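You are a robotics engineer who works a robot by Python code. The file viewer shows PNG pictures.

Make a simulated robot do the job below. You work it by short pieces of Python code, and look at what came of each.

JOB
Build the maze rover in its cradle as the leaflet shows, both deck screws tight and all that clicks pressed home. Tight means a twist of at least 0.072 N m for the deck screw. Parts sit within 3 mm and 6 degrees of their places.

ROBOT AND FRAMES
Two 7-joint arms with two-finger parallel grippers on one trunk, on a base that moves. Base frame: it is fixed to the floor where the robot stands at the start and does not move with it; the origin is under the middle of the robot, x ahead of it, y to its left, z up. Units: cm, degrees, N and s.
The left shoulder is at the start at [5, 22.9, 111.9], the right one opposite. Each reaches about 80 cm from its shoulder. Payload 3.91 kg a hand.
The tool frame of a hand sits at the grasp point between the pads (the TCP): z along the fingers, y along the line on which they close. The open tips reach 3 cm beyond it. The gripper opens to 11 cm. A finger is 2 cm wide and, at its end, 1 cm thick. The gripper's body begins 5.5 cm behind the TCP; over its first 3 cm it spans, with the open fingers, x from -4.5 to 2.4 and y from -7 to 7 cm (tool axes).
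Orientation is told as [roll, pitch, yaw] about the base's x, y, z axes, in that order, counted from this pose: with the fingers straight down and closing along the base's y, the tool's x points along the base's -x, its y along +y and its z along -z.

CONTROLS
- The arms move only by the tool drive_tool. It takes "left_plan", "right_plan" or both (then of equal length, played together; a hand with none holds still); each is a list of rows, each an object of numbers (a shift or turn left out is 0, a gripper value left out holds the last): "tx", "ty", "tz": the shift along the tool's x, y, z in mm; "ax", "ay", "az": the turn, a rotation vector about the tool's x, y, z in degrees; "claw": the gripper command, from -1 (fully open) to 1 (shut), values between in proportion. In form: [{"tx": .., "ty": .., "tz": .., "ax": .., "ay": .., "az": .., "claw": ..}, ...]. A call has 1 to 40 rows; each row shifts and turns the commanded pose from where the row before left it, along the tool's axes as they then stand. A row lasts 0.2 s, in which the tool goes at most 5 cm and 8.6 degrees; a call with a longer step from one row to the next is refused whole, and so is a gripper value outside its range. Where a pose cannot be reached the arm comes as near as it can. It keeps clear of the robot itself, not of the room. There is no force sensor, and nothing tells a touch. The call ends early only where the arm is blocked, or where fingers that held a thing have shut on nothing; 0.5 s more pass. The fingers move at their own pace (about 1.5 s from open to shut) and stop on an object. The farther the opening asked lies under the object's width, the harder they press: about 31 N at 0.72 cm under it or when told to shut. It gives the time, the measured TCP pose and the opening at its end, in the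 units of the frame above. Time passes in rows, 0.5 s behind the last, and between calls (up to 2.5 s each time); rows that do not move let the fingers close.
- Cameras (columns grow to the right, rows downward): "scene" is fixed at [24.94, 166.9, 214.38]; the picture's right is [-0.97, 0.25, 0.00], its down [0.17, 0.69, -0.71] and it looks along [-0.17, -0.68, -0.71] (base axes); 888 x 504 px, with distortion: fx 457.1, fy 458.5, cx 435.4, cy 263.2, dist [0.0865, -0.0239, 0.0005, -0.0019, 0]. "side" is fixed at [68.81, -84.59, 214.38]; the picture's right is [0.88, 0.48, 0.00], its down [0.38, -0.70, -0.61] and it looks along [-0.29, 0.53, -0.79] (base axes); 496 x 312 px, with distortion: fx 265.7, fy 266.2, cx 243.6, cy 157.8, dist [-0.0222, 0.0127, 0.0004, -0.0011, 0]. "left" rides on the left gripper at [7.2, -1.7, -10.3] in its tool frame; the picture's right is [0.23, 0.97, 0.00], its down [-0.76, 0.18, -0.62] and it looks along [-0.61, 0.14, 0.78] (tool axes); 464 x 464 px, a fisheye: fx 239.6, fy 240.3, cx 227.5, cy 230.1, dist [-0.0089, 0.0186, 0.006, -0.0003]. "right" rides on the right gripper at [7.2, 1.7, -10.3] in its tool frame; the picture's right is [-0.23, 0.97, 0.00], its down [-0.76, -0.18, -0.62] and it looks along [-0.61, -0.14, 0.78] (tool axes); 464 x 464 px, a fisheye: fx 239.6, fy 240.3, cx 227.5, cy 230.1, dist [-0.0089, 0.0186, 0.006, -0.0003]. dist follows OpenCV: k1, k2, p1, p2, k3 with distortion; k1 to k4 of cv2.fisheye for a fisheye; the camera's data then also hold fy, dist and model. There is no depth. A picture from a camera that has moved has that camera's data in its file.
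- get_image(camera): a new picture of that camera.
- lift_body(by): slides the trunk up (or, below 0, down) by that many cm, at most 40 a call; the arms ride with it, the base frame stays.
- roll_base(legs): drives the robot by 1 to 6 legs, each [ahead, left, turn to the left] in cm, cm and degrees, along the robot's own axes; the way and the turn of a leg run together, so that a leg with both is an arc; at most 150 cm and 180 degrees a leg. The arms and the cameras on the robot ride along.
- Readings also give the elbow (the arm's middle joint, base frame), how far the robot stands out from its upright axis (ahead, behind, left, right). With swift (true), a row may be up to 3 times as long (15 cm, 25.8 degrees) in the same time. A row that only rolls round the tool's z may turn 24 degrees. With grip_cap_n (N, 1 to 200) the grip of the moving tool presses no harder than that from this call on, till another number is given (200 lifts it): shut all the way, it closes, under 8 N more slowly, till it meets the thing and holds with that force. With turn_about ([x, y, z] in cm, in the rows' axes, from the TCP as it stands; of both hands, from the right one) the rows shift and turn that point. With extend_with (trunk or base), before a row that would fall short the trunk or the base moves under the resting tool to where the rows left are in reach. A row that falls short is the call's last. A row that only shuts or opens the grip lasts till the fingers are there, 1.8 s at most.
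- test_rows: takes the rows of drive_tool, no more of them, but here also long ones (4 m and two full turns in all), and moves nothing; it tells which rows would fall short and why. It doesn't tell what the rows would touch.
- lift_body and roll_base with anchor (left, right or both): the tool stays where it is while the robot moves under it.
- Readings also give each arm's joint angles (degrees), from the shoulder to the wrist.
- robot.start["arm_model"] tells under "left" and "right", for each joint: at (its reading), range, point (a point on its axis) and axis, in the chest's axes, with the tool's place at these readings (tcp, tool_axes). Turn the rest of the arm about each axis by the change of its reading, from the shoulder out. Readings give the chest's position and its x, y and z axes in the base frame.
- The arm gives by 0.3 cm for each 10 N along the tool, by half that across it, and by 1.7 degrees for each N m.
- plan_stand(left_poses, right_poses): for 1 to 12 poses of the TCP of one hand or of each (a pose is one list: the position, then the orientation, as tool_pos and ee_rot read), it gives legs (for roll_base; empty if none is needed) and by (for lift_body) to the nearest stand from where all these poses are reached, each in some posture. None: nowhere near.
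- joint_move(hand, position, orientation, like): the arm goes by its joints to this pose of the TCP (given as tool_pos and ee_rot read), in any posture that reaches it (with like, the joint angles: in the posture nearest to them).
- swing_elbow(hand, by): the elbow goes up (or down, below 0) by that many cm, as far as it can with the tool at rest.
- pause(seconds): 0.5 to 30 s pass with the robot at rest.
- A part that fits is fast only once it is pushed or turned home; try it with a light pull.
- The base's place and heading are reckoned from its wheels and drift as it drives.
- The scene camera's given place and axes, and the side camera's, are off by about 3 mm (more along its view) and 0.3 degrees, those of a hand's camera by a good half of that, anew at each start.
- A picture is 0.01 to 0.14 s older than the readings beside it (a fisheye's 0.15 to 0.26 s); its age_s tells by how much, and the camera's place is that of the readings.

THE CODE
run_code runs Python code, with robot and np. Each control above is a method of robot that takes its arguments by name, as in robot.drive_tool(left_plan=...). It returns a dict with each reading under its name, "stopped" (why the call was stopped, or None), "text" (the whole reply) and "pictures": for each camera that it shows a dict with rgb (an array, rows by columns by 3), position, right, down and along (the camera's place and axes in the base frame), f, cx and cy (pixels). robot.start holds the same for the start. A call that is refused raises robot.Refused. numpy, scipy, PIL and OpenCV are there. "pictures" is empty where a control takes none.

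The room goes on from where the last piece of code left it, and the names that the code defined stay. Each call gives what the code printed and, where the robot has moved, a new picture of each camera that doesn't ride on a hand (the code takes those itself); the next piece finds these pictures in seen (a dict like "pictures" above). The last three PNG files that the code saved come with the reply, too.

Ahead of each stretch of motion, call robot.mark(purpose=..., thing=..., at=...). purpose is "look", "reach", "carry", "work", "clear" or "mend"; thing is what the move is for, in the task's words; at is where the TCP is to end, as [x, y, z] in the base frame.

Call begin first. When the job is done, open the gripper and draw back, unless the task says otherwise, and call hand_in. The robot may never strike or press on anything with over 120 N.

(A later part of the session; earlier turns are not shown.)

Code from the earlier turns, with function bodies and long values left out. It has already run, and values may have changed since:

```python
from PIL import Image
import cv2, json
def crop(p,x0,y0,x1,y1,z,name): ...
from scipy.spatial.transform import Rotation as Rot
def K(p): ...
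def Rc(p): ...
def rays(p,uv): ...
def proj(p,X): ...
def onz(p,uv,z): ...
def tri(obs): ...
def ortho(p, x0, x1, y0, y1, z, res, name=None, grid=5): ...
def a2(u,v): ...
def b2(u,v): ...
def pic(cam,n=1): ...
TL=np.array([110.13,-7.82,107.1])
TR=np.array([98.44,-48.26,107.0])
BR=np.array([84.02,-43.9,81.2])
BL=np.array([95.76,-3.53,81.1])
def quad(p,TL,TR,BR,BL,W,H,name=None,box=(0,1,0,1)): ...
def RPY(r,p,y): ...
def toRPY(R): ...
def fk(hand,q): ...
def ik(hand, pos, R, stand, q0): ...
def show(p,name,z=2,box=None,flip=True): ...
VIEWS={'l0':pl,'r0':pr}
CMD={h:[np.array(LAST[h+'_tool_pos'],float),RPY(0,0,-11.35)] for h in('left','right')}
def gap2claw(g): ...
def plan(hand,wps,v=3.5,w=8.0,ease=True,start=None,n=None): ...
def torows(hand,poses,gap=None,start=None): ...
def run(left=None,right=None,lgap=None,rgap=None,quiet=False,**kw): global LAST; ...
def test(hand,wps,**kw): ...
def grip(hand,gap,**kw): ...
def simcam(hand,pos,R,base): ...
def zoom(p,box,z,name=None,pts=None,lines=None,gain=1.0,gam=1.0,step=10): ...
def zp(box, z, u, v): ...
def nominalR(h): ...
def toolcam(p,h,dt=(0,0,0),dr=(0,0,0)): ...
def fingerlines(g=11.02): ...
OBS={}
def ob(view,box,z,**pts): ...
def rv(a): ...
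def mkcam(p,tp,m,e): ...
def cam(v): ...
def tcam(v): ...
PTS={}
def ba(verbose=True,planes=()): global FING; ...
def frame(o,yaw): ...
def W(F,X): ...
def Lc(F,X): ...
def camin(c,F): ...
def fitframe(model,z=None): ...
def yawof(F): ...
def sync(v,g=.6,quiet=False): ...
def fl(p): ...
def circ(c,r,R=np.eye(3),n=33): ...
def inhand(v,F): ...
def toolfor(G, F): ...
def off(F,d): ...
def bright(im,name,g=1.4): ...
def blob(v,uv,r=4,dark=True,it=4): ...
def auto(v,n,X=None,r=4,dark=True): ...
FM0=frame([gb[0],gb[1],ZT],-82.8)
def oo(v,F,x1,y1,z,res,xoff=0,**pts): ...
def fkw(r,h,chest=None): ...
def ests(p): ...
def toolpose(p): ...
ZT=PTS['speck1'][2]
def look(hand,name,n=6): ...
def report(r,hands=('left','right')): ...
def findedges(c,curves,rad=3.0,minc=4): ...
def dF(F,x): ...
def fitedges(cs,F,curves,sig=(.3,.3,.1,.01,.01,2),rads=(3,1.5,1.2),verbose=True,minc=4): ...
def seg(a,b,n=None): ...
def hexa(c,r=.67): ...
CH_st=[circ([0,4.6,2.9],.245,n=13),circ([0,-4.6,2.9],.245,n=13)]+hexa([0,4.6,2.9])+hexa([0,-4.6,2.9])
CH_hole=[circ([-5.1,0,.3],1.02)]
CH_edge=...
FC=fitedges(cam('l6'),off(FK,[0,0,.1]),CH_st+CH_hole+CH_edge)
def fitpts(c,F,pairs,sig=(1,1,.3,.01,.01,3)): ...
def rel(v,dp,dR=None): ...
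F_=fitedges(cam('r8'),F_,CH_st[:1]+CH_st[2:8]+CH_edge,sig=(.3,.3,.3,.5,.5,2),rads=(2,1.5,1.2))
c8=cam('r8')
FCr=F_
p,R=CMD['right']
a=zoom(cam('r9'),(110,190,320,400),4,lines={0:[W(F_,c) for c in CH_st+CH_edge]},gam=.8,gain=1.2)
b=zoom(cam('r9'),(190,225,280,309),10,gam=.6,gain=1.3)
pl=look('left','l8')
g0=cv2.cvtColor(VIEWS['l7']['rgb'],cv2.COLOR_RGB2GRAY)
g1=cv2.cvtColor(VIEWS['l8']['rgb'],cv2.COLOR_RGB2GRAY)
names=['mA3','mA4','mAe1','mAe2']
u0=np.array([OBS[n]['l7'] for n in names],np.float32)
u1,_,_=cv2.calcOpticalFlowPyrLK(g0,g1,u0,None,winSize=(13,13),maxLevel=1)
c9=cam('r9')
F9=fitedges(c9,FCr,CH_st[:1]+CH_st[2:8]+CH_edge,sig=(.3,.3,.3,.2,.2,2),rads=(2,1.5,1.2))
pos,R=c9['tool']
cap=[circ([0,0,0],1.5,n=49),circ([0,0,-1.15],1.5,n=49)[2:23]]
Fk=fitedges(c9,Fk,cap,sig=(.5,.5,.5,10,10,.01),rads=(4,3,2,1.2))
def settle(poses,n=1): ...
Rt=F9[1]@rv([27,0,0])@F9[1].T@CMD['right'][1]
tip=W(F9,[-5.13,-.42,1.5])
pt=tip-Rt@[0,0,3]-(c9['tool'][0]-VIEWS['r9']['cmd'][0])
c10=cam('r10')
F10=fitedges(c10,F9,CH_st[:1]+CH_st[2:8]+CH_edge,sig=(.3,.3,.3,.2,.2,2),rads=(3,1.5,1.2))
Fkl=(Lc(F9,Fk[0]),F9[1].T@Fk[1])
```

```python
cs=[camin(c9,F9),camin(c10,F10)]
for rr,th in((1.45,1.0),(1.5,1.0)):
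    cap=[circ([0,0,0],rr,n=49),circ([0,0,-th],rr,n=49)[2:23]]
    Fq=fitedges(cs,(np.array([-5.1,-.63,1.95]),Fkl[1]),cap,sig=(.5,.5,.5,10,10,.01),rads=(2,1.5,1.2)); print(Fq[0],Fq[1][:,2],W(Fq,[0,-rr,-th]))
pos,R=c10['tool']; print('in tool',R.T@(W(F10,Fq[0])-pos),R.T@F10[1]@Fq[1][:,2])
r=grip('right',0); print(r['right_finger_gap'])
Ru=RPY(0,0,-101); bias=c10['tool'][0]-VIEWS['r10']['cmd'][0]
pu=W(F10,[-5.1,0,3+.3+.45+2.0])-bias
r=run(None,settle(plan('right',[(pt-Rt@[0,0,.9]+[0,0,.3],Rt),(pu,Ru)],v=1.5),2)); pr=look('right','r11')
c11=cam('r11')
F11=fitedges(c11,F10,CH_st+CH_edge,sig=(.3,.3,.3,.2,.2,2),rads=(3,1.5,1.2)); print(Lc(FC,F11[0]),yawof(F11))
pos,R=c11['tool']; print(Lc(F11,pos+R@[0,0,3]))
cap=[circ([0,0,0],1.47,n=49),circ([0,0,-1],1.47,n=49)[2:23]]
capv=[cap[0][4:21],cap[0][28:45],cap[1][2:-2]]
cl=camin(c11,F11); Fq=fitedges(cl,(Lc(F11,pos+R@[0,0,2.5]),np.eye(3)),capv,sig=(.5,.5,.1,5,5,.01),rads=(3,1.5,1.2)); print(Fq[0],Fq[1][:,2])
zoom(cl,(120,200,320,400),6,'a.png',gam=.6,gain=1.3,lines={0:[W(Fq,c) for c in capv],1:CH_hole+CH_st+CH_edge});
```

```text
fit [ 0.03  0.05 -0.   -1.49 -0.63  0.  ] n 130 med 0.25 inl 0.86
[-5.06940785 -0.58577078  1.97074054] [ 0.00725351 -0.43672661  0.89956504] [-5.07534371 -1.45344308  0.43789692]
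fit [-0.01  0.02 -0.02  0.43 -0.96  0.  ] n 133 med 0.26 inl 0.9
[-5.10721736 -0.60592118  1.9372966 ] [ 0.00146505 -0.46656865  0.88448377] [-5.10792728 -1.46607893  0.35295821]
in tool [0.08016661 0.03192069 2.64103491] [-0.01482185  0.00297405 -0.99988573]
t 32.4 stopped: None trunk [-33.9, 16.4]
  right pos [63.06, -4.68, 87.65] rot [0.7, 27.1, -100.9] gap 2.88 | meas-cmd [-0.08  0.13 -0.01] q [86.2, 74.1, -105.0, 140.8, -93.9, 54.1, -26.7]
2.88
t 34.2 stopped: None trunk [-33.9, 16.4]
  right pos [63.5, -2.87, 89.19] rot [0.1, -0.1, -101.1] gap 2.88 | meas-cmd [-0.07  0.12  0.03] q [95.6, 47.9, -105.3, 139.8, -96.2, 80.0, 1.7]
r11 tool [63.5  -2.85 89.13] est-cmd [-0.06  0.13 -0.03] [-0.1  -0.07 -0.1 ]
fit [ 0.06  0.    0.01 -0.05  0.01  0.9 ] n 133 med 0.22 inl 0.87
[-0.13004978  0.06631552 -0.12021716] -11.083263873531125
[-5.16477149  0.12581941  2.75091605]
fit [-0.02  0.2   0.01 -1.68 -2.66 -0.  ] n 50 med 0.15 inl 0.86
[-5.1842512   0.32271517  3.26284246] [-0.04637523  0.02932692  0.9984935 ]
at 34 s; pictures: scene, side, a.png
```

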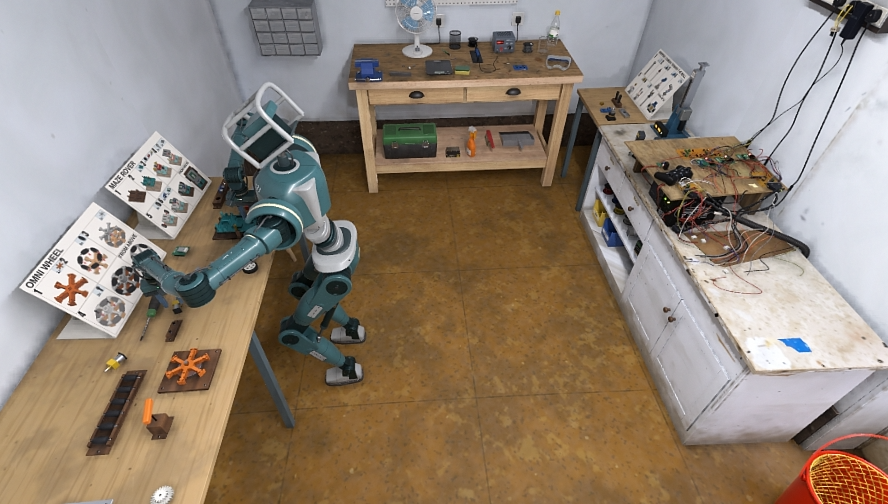

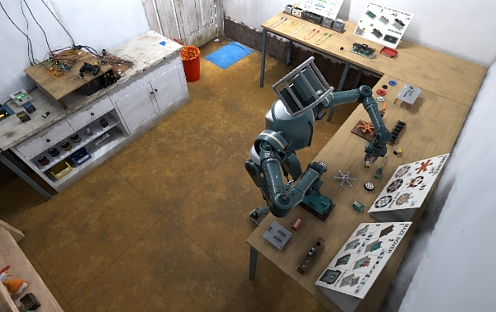

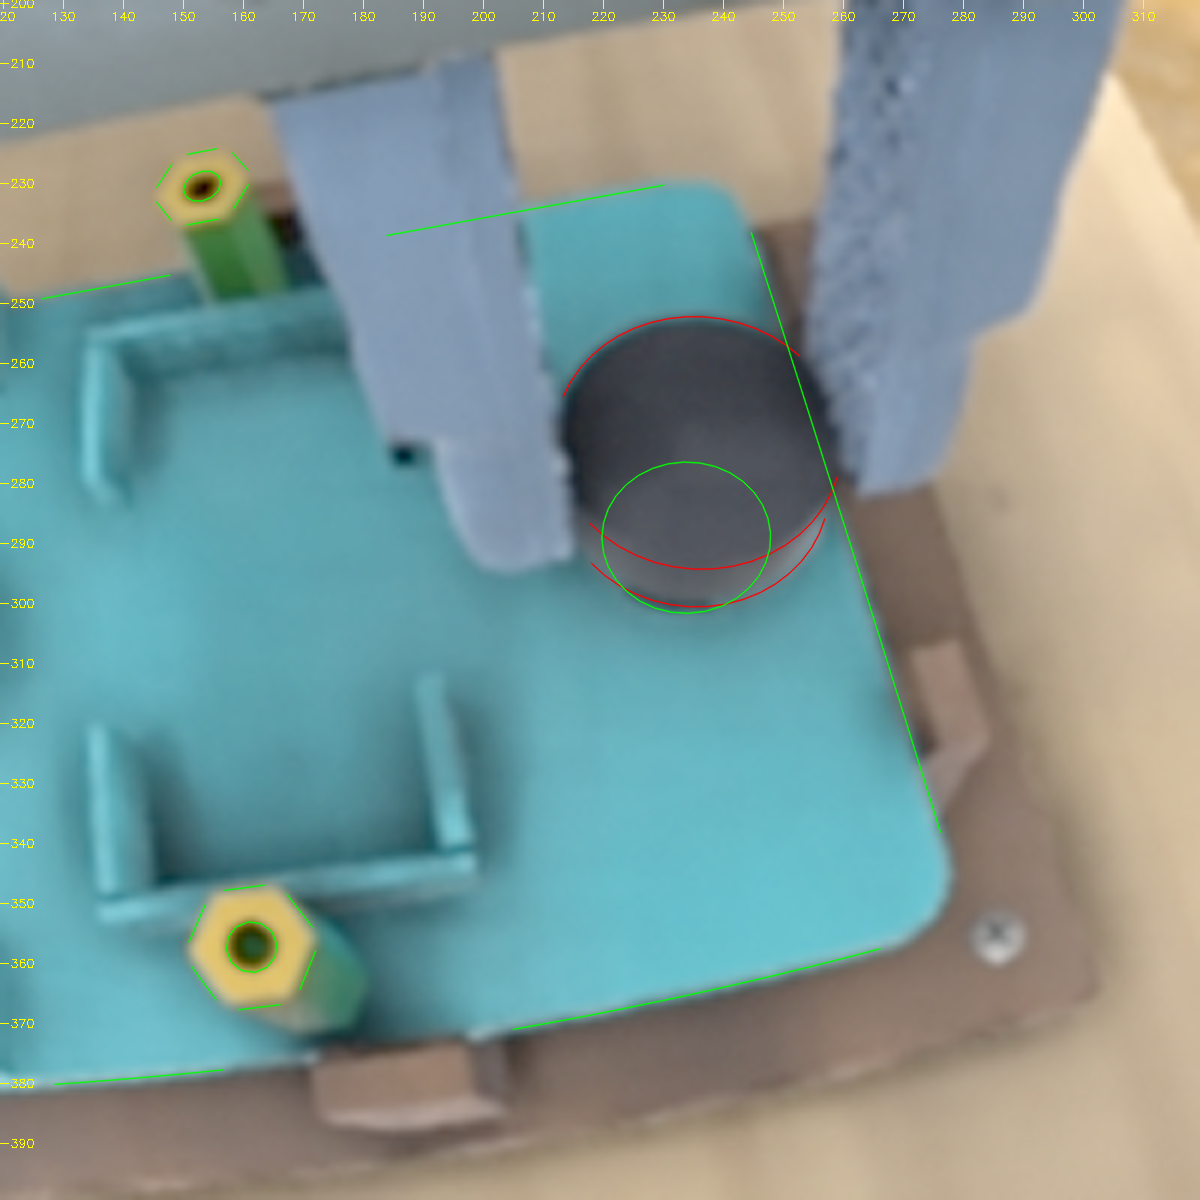

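```python
d=F11[1]@[.06,-.23,0]
robot.mark(purpose='carry',thing='the castor',at=fl(CMD['right'][0]+d-[0,0,1.8]))
r=run(None,settle([rel('r11',d+[0,0,-z]) for z in(.1,.5,1.0,1.4,1.7,1.85)],2)); pr=look('right','r12')
c12=cam('r12')
F12=fitedges(c12,F11,CH_st[:1]+CH_st[2:8]+CH_edge,sig=(.3,.3,.3,.2,.2,2),rads=(3,1.5,1.2)); print(Lc(FC,F12[0]),yawof(F12))
pos,R=c12['tool']; print(Lc(F12,pos+R@[0,0,3]))
cl=camin(c12,F12); Fq=fitedges(cl,(Lc(F12,pos+R@[0.1,0,2.64]),np.eye(3)),capv,sig=(.5,.5,.02,5,5,.01),rads=(3,1.5,1.2)); print(Fq[0],Fq[1][:,2])
zoom(cl,(120,200,320,400),6,'a.png',gam=.6,gain=1.3,lines={0:[W(Fq,c) for c in capv],1:CH_st+CH_edge});
```

```text
t 36.1 stopped: None trunk [-33.9, 16.4]
  right pos [63.5, -3.23, 87.29] rot [0.1, -0.1, -101.2] gap 2.83 | meas-cmd [-0.08 -0.01 -0.02] q [93.0, 48.2, -107.1, 139.1, -100.1, 78.8, 1.4]
r12 tool [63.54 -3.16 87.32] est-cmd [-0.04  0.07  0.01] [-0.05 -0.09 -0.18]
fit [ 0.   -0.06  0.02 -0.02 -0.04  0.05] n 103 med 0.2 inl 0.83
[-0.12542978  0.00812439 -0.09914332] -11.029267099561798
[-5.07220429 -0.10423707  0.92182959]
fit [ 0.03 -0.01  0.   -5.26  2.35  0.  ] n 44 med 0.18 inl 0.91
[-5.04553213 -0.01043385  1.28254329] [0.04097563 0.09165088 0.99494779]
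at 36 s; pictures: scene, side, a.png
```

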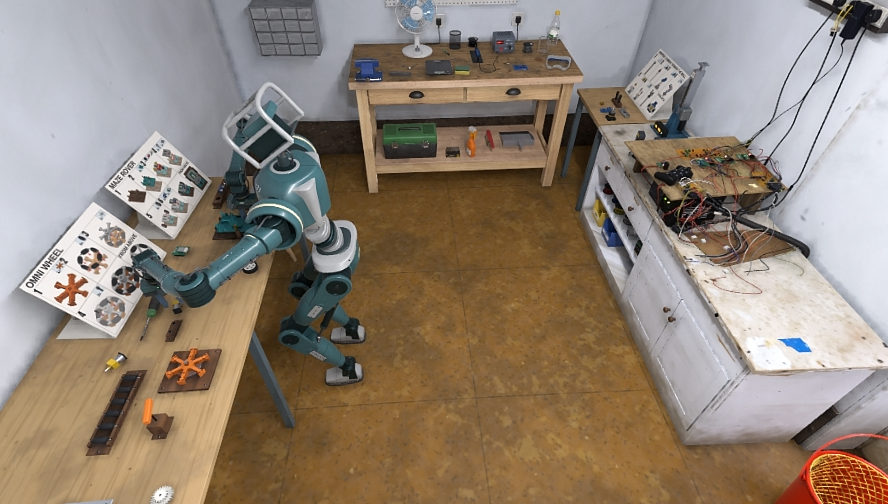

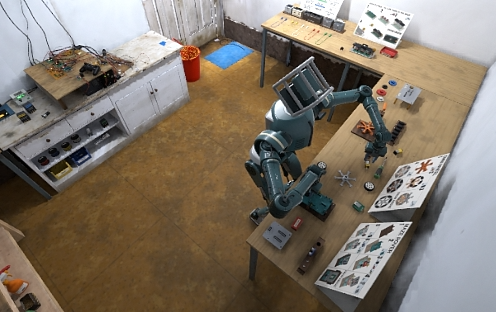

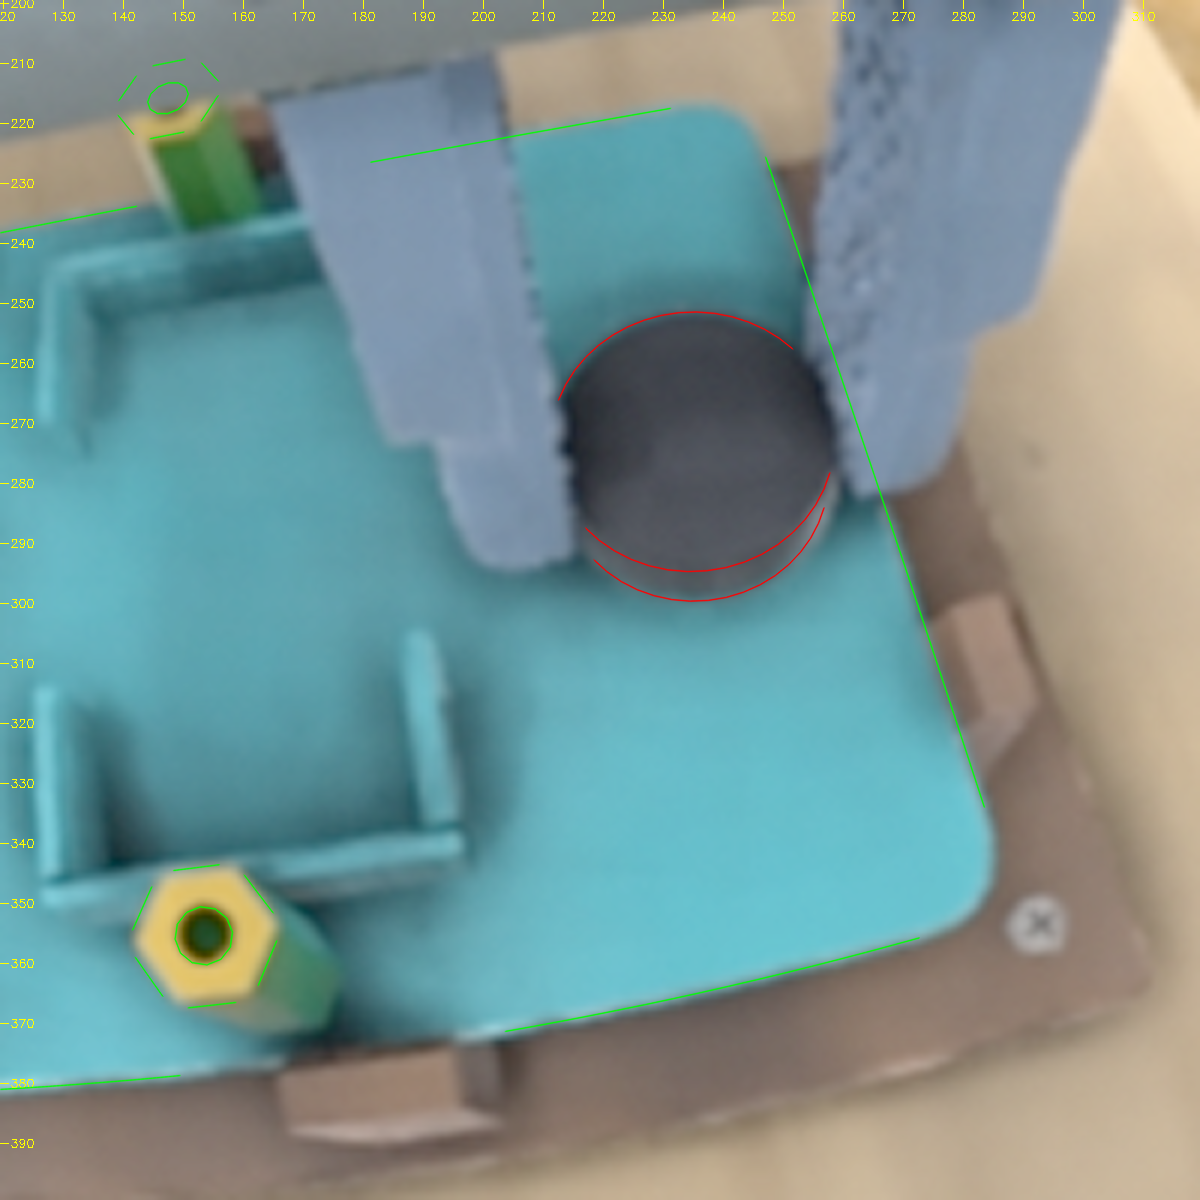

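```python
def chk(v,F,curves,pt=(0,0,3),rads=(3,1.5,1.2),sig=(.3,.3,.3,.2,.2,2)):
    c=cam(v); Fn=fitedges(c,F,curves,sig=sig,rads=rads); pos,R=c['tool']
    print(' chassis vs FC',Lc(FC,Fn[0]).round(2),round(yawof(Fn),2),' tip in chassis',Lc(Fn,pos+R@np.array(pt,float)).round(2)); return Fn
robot.mark(purpose='work',thing='the castor',at=fl(CMD['right'][0]-[0,0,.1]))
r=run(None,settle([rel('r12',np.array([0,0,-z])) for z in(.3,.6,.75)],2)); pr=look('right','r13')
F13=chk('r13',F12,CH_st[:1]+CH_st[2:8]+CH_edge); pos,R=cam('r13')['tool']
cl=camin(cam('r13'),F13); Fq=fitedges(cl,(np.array([-5.1,0,1.3]),np.eye(3)),capv,sig=(.5,.01,.5,5,5,.01),rads=(3,1.5,1.2)); print(Fq[0],Fq[1][:,2])
zoom(cl,(120,200,320,400),5,'a.png',gam=.6,gain=1.3,lines={0:[W(Fq,c) for c in capv],1:CH_st+CH_edge});
```

```text
t 37.2 stopped: None trunk [-33.9, 16.4]
  right pos [63.63, -3.13, 87.06] rot [0.2, -0.2, -101.2] gap 2.83 | meas-cmd [0.05 0.09 0.5 ] q [94.5, 47.8, -108.4, 139.0, -99.7, 77.9, 1.6]
r13 tool [63.6  -3.15 87.19] est-cmd [0.01 0.07 0.63] [-0.12 -0.2  -0.18]
fit [ 0.03 -0.    0.02 -0.02 -0.02 -0.02] n 98 med 0.19 inl 0.87
 chassis vs FC [-0.1   0.01 -0.08] -11.05  tip in chassis [-5.04 -0.09  0.78]
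fit [ 0.02  0.    0.18  1.2   0.08 -0.  ] n 48 med 0.16 inl 0.83
[-5.07734725  0.00031745  1.47957962] [ 0.00137375 -0.02097549  0.99977905]
at 37 s; pictures: scene, side, a.png
```

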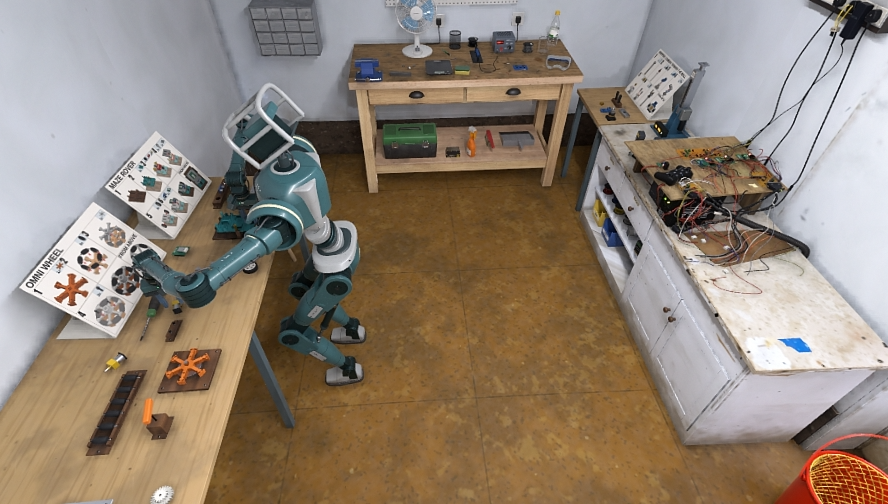

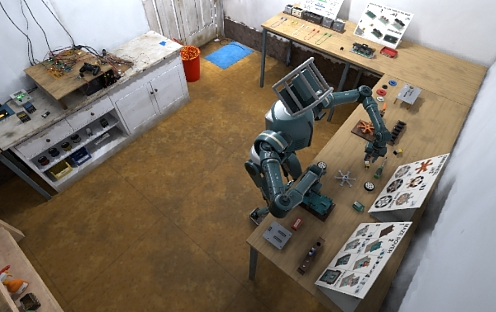

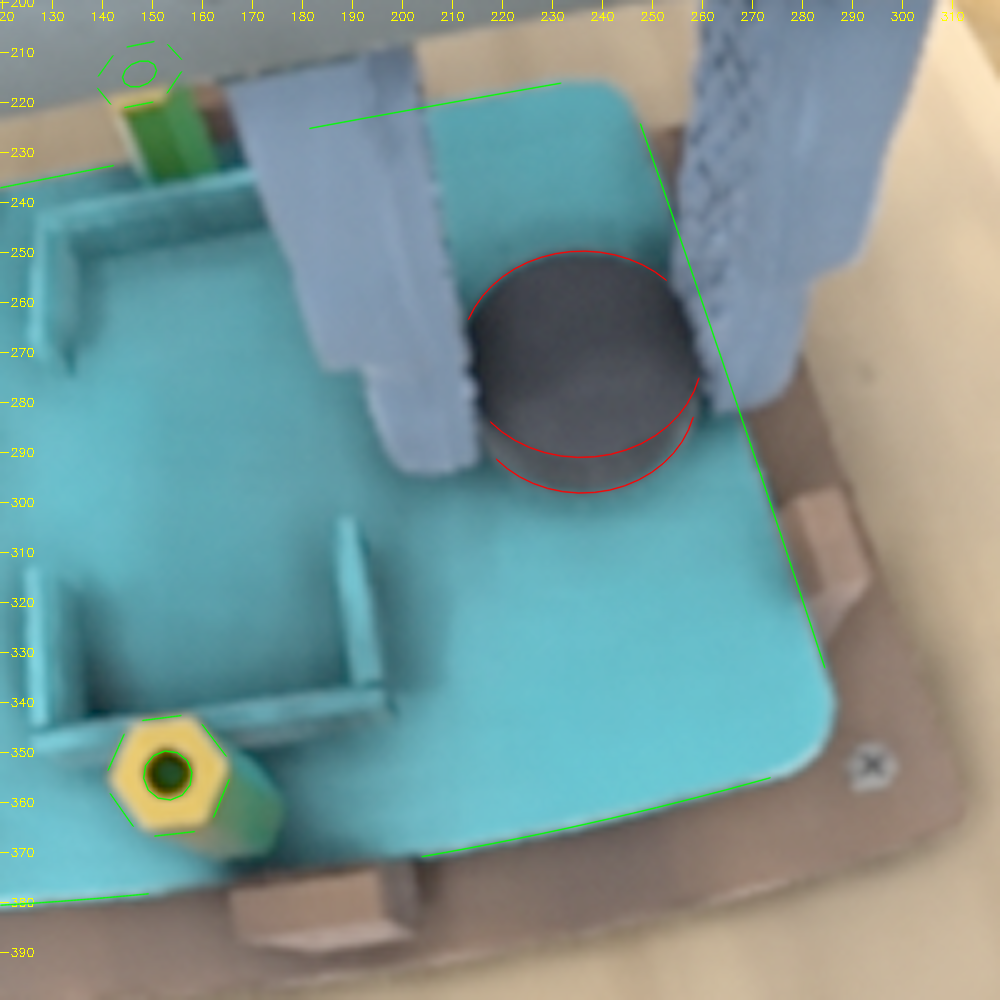

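```python
r=run(None,settle([rel('r13',np.array([0,0,z])) for z in(.5,.95)],2)); pr=look('right','r14')
F14=chk('r14',off(F13,[0,0,.2]),CH_st[:1]+CH_st[2:8]+CH_edge,sig=(.3,.3,.3,1,2,2))
def flick(va,vb,box,z,name,**kw):
    Image.fromarray(np.hstack([zoom(VIEWS[v],box,z,gam=.7,gain=1.2,**kw) for v in(va,vb)])).save(name)
flick('r13','r14',(50,200,320,410),3,'a.png')
```

```text
t 38.1 stopped: None trunk [-33.9, 16.4]
  right pos [63.59, -3.22, 87.34] rot [0.2, -0.1, -101.2] gap 2.83 | meas-cmd [ 0.01  0.   -0.17] q [94.7, 47.9, -108.0, 139.3, -99.2, 78.2, 1.7]
r14 tool [63.59 -3.14 87.43] est-cmd [ 0.01  0.09 -0.08] [-0.08 -0.15 -0.16]
fit [-0.01  0.01  0.06 -0.05  0.03 -0.04] n 99 med 0.17 inl 0.83
 chassis vs FC [-0.11  0.02  0.18] -11.09  tip in chassis [-5.03 -0.09  0.75]
at 38 s; pictures: scene, side, a.png
```

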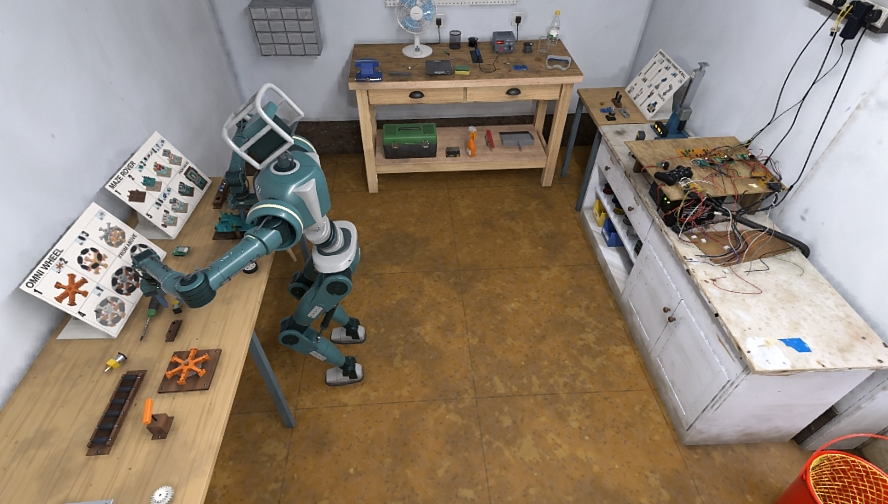

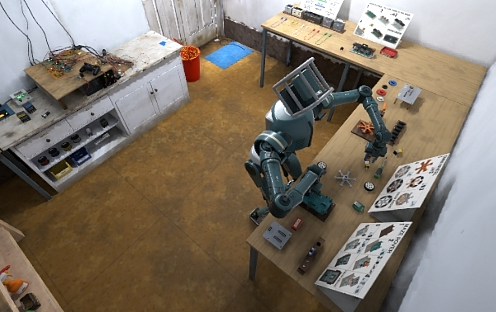

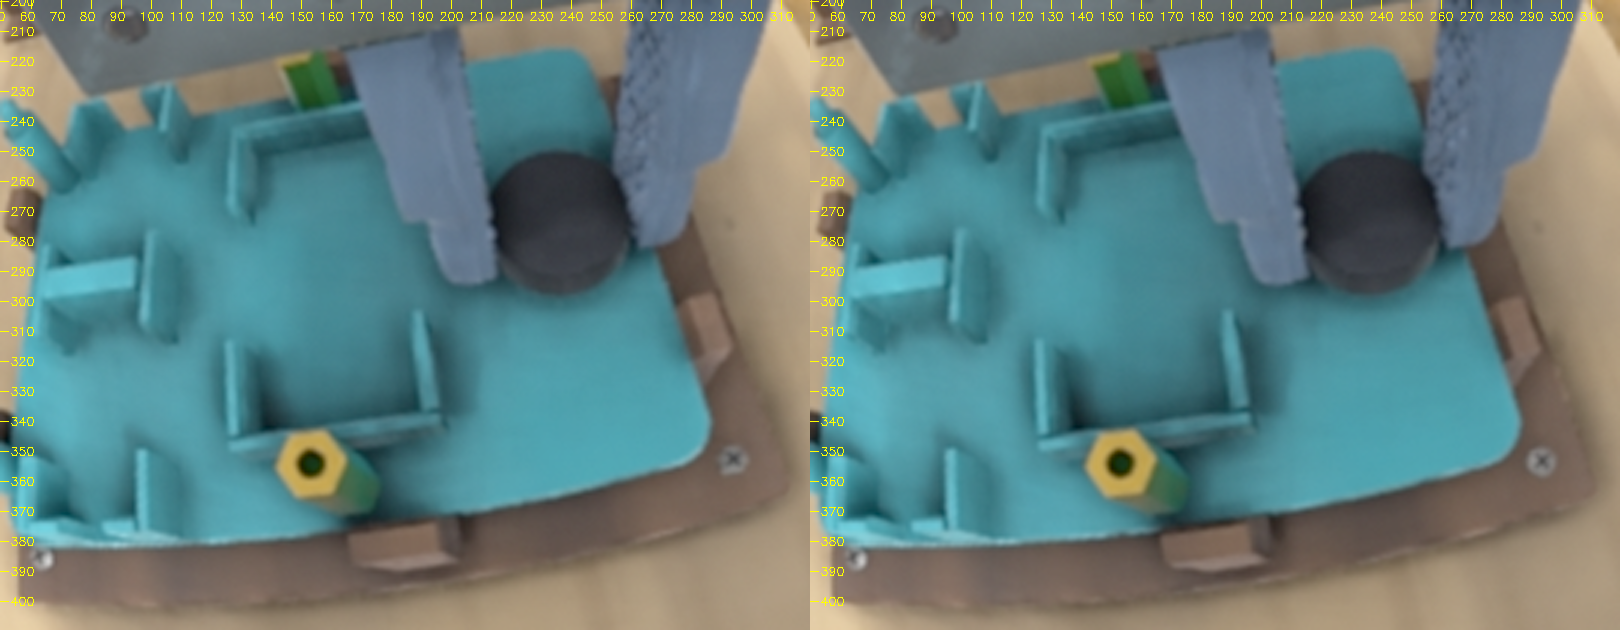

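```python
def rect(x0,x1,y0,y1,z,m=.15):
    return [seg([x0,y0+m,z],[x0,y1-m,z]),seg([x1,y0+m,z],[x1,y1-m,z]),seg([x0+m,y0,z],[x1-m,y0,z]),seg([x0+m,y1,z],[x1-m,y1,z])]
MO=rect(-.95,.95,-1.2,1.2,2.4)+[seg([-3.2,-1.05,2.4],[-3.2,1.05,2.4]),seg([-3.6,-1.05,0],[-3.6,1.05,0]),seg([-3.6,-1.2,.2],[-3.6,-1.2,2.2]),seg([-3.6,1.2,.2],[-3.6,1.2,2.2])]
FMa=fitedges(cam('l8'),frame([FM0[0][0],FM0[0][1],ZT],-80.5),MO[1:],sig=(.3,.3,.05,.01,.01,3)); print(FMa[0],yawof(FMa))
zoom(camin(cam('l8'),FMa),(190,210,290,330),8,'a.png',lines=MO)
sync('l8',.8)
pg=W(FMa,[-1.5,0,3.5]); Rg=RPY(0,0,yawof(FMa))
pb=np.mean([PTS['b%d'%i] for i in(1,2,3,4)],0); pb[2]=82.0+1.8+3; Rb=RPY(0,0,-98.7)
p,R=rel('r14',np.array([0,0,-.28]))
robot.mark(purpose='clear',thing='the castor',at=fl(p+[0,0,4]))
r=run(None,[(p,R),(p,R)],rgap={1:3.7})
robot.mark(purpose='reach',thing='the battery and the first motor',at=fl(pb))
b=plan('right',[(p+[0,-.3,3],R),(p+[0,-8,4.5],R),(pb+[0,1,1.5],Rb),(pb,Rb)])
r=run(plan('left',[(pg,Rg)],v=1.2),settle(b,2),rgap={2:5.0})
pl=look('left','l9'); pr=look('right','r15')
Fm=fitedges(cam('l9'),FMa,MO[1:],sig=(.3,.3,.05,.01,.01,3)); pos,R=cam('l9')['tool']; print(Lc(Fm,pos+R@[0,0,3]),yawof(Fm),toRPY(R))
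zoom(camin(cam('l9'),Fm),(170,190,300,330),7,'b.png',lines=MO)
FB0=frame([pb[0],pb[1],ZT],-98.7)
bright(np.hstack([ortho(camin(cam(v),FB0),-6,6,-3.5,3.5,2.1,70,grid=1) for v in('r15','r4','l6')]),'c.png',1.1)
print([camin(cam(v),FB0)['position'].round(2) for v in('r15','r4','l6')])
```

```text
fit [ 0.06 -0.18 -0.01  0.    0.   -0.35] n 52 med 0.18 inl 1.0
[89.31960234 35.15363756 79.82742695] -80.84872787160177
sync l8 [-0.27  0.17  0.1 ] [-0.2   0.19  0.43]
t 39.4 stopped: None trunk [-33.9, 16.4]
  right pos [63.54, -3.17, 87.21] rot [0.2, -0.1, -101.2] gap 3.71 | meas-cmd [-0.04  0.05 -0.02] q [94.4, 47.9, -108.2, 139.1, -99.6, 78.1, 1.7]
t 41.6 stopped: None trunk [-33.9, 16.4]
  left pos [89.08, 36.6, 83.41] rot [0.2, 0.2, -81.2] gap 3.74 | meas-cmd [-0.   -0.03  0.08] q [85.0, 56.8, -100.5, 100.7, 84.2, -76.2, -24.8]
  right pos [64.9, -20.53, 86.87] rot [-0.2, -0.1, -98.9] gap 5.01 | meas-cmd [-0.06  0.08  0.07] q [96.1, 79.6, -109.5, 128.6, -97.7, 79.0, -43.0]
l9 tool [89.16 36.65 83.41] est-cmd [0.08 0.01 0.08] [ 0.2  -0.16 -0.29]
r15 tool [ 64.89 -20.52  86.88] est-cmd [-0.07  0.09  0.08] [-0.15  0.15 -0.1 ]
fit [-0.03  0.05  0.    0.    0.    0.13] n 52 med 0.2 inl 0.94
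[-1.47658394  0.04239266  0.57776121] -80.71739268211898 [  0.19195354   0.17113487 -81.13550403]
[array([-7.32,  1.57, 17.39]), array([-3.47, 16.34, 17.51]), array([-15.33,  -0.94,  17.68])]
at 42 s; pictures: scene, side, a.png, b.png, c.png
```

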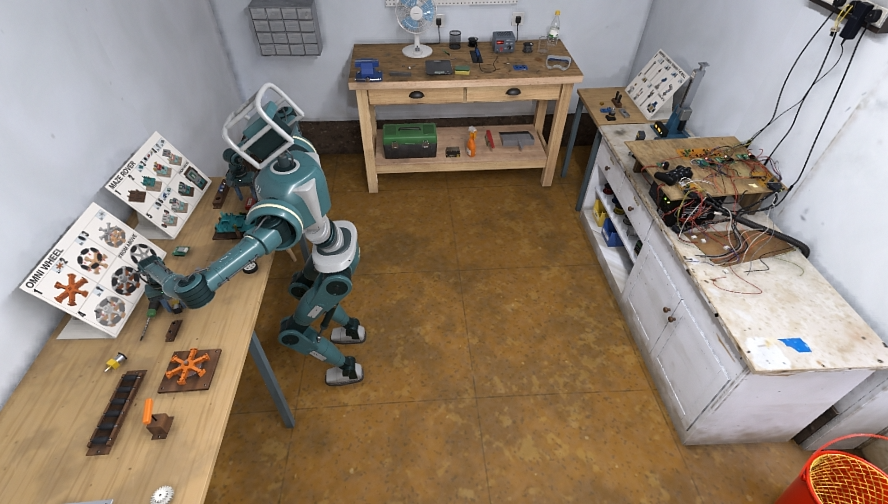

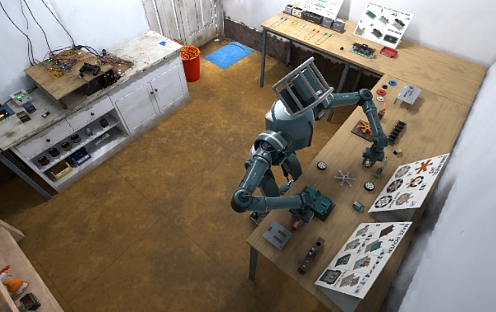

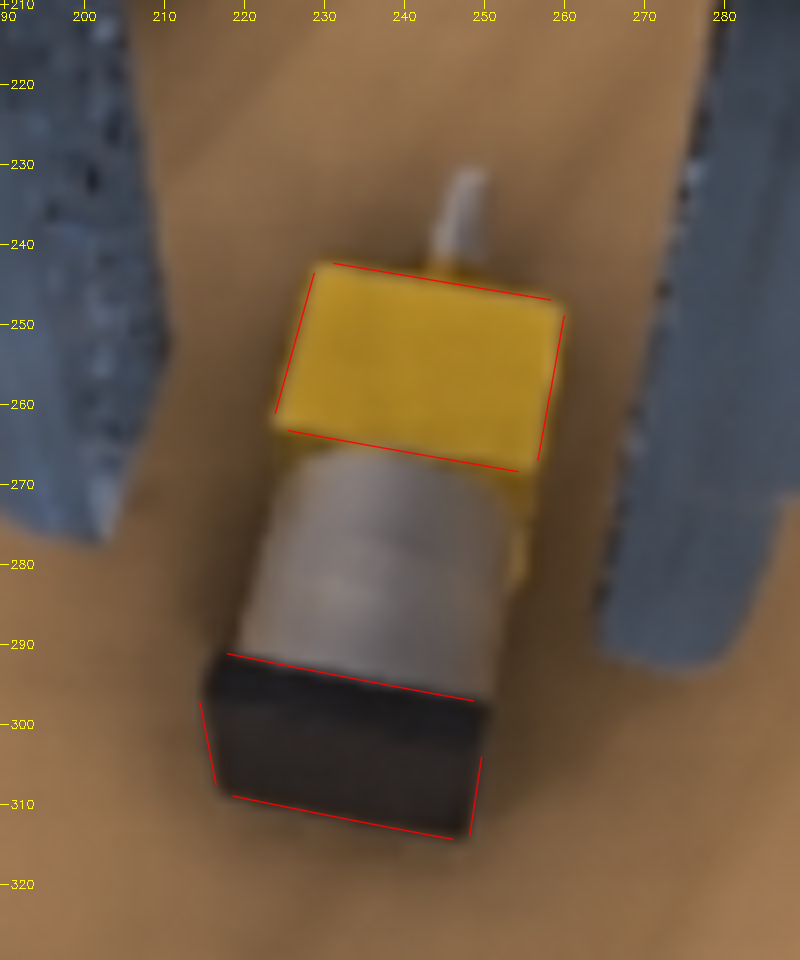

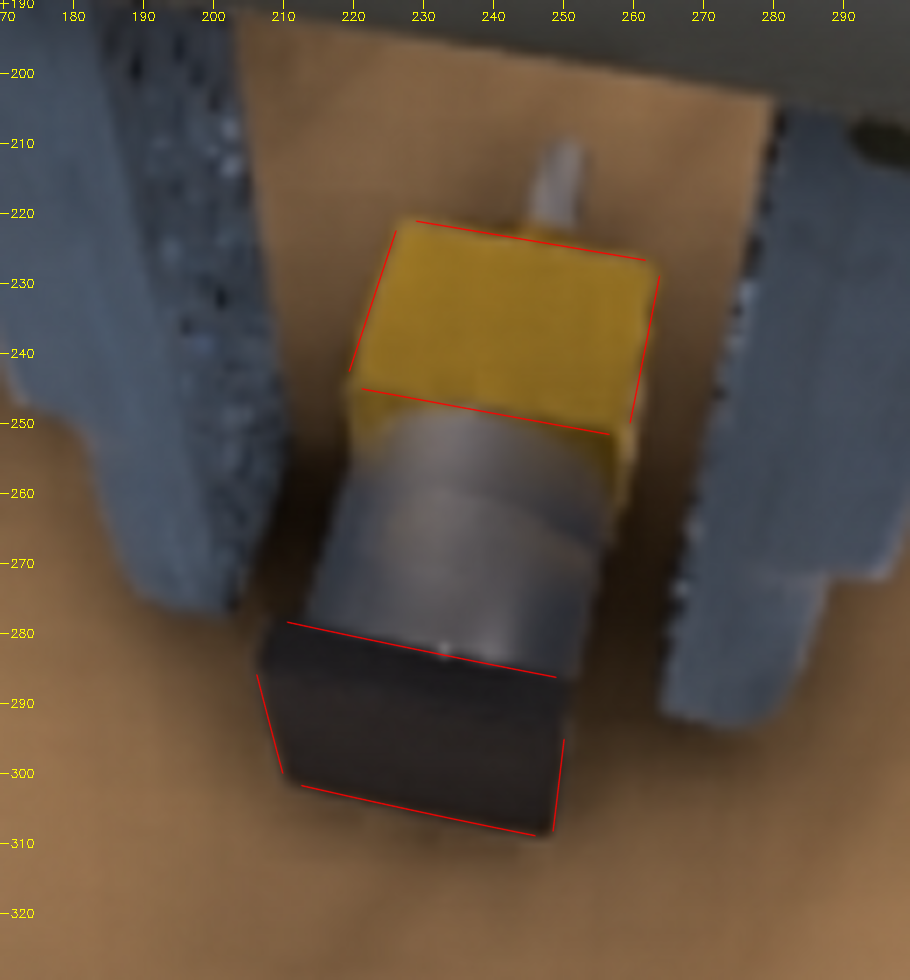

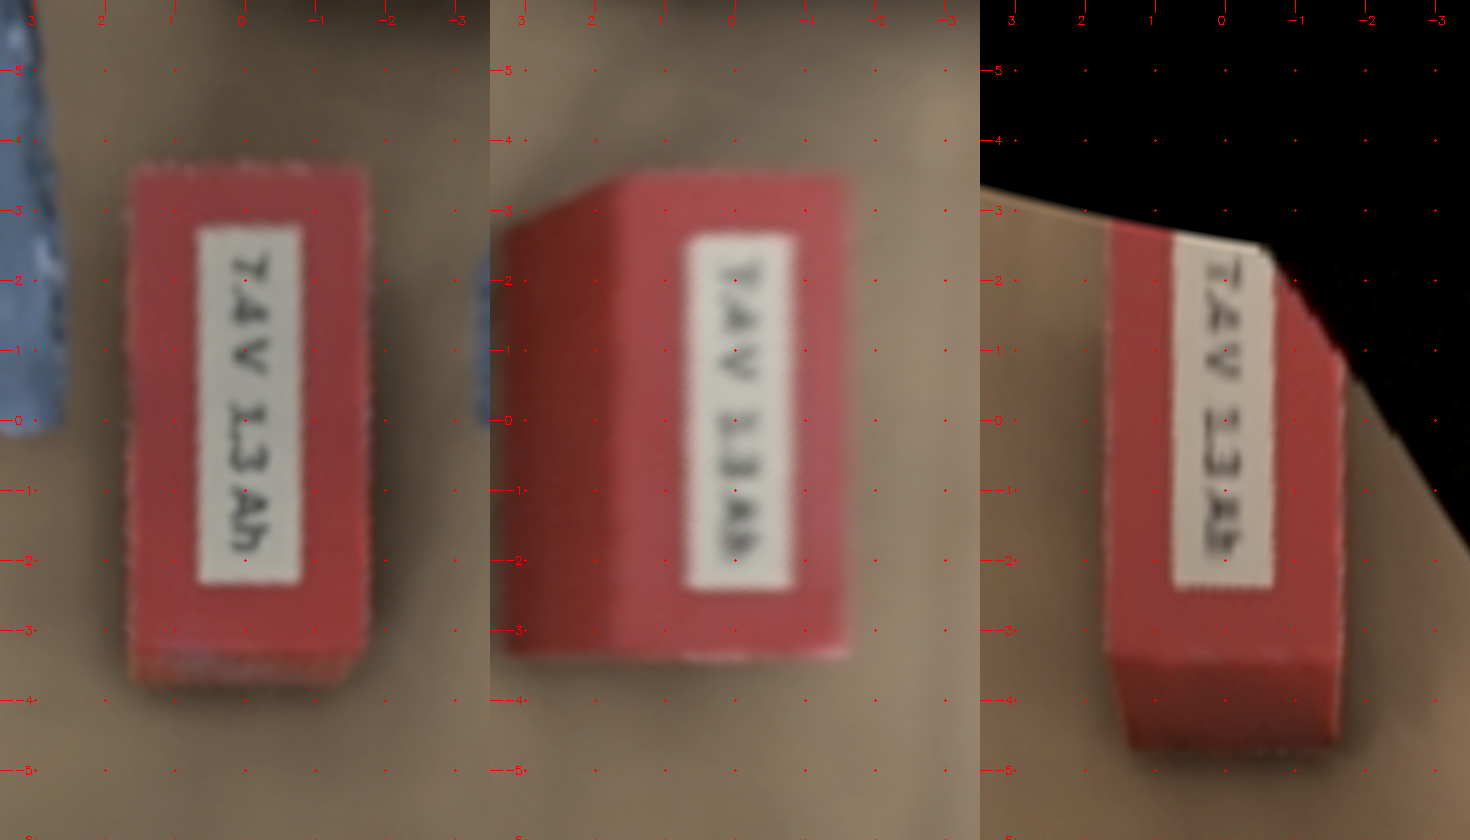

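```python
BA_=rect(-2.55,2.55,-.74,.74,2.0)
FB=fitedges(cam('r15'),off(FB0,[.2,0,.05]),BA_,sig=(.3,.3,.05,.01,.01,3)); print(FB[0],yawof(FB))
sync('r15',.8)
pg=W(FB,[0,0,3.65]); Rg=RPY(0,0,yawof(FB))
robot.mark(purpose='reach',thing='the battery',at=fl(pg))
b=plan('right',[(pg,Rg)],v=1.5)
r=run([tuple(CMD['left'])],settle(b,1),lgap={len(b):0},rgap={len(b):0})
pl=look('left','l10'); pr=look('right','r16')
Fm=fitedges(cam('l10'),Fm,[MO[1]]+MO[4:],sig=(.3,.3,.05,.01,.01,3)); Gm=inhand('l10',Fm); print(Gm[0],Gm[1][:,0])
FB=fitedges(cam('r16'),FB,BA_,sig=(.3,.3,.05,.01,.01,3)); Gb=inhand('r16',FB); print(Gb[0],Gb[1][:,0])
FCr=frame(F13[0],yawof(F13))
def sub(F,d,yaw): return (W(F,d),F[1]@rv([0,0,yaw]))
p1,R1=toolfor(Gb,sub(FCr,[0,0,2.0],-90)); p0,R0=CMD['right']
wps=[(p0+[0,.3,4],R0),(p0+[1,4,7.8],R0),(p1+[0,-1,2.3],R1),(p1,R1)]
test('right',wps)
assert 3.1<r['right_finger_gap']<3.5
robot.mark(purpose='carry',thing='the battery',at=fl(p1-[0,0,1.7]))
r=run(None,settle(plan('right',wps,v=3),2)); pr=look('right','r17')
F17=chk('r17',FCr,CH_st[:1]+CH_st[2:8]+CH_edge[:4])
def held(v,G): pos,R=cam(v)['tool']; return (pos+R@G[0],R@G[1])
def inF(F,F2): return (Lc(F,F2[0]),F[1].T@F2[1])
def pF(n,F): print(n,F[0].round(2),Rot.from_matrix(F[1]).as_euler('xyz',degrees=True).round(2))
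Fb=fitedges(cam('r17'),held('r17',Gb),BA_,sig=(.3,.3,.02,.01,.01,3)); pF('battery in chassis',inF(F17,Fb))
zoom(cam('r17'),(100,190,370,410),5,'a.png',lines={0:[W(Fb,c) for c in BA_],1:[W(F17,c) for c in CH_st+CH_edge],3:[W(F17,circ([-5.1,0,1.3],1.5)),W(F17,circ([-5.1,0,.3],1.5))]},gam=.8,gain=1.2)
zoom(camin(cam('l10'),Fm),(170,190,300,330),6,'b.png',lines=MO);
```

```text
fit [ 0.04 -0.07 -0.    0.   -0.    0.02] n 46 med 0.12 inl 1.0
[ 64.85570754 -20.82997681  79.88221449] -98.67955608478512
sync r15 [-0.07  0.09  0.08] [-0.15  0.15 -0.1 ]
t 43.5 stopped: None trunk [-33.9, 16.4]
  left pos [89.08, 36.6, 83.41] rot [0.2, 0.2, -81.2] gap 2.32 | meas-cmd [-0.   -0.03  0.08] q [85.0, 56.8, -100.5, 100.7, 84.2, -76.2, -24.8]
  right pos [64.79, -20.93, 83.33] rot [0.0, 0.2, -98.8] gap 3.31 | meas-cmd [-0.07 -0.1  -0.2 ] q [91.5, 78.7, -111.6, 126.1, -101.7, 73.5, -43.6]
l10 tool [89.16 36.65 83.41] est-cmd [0.08 0.01 0.08] [ 0.2  -0.16 -0.28]
r16 tool [ 64.92 -20.91  83.42] est-cmd [ 0.07 -0.08 -0.11] [ 0.26 -0.01 -0.06]
fit [-0.    0.03 -0.   -0.    0.   -0.07] n 40 med 0.22 inl 1.0
[-1.47796234 -0.0053313   3.57960744] [-0.99997766  0.00597818 -0.00299163]
fit [-0.07  0.02 -0.02  0.    0.   -0.01] n 46 med 0.19 inl 1.0
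[ 0.12203981 -0.05743182  3.56356078] [-0.99998914  0.00082566 -0.00458567]
every row is in reach
t 46.0 stopped: None trunk [-33.9, 16.4]
  right pos [68.66, -4.25, 88.87] rot [-0.1, 0.4, -101.3] gap 3.3 | meas-cmd [ 0.06 -0.07 -0.12] q [96.8, 47.3, -105.8, 129.4, -93.1, 78.3, -8.4]
r17 tool [68.68 -4.29 88.94] est-cmd [ 0.08 -0.11 -0.04] [ 0.21  0.05 -0.15]
fit [ 0.01 -0.02  0.06  0.06  0.02 -0.08] n 91 med 0.16 inl 0.88
 chassis vs FC [-0.09 -0.02 -0.02] -11.13  tip in chassis [ 0.14 -0.18  2.46]
fit [ 0.   -0.   -0.    0.    0.   -0.01] n 46 med 0.16 inl 1.0
battery in chassis [ 0.08 -0.05  1.9 ] [ -0.07   0.14 -90.08]
at 46 s; pictures: scene, side, a.png, b.png
```

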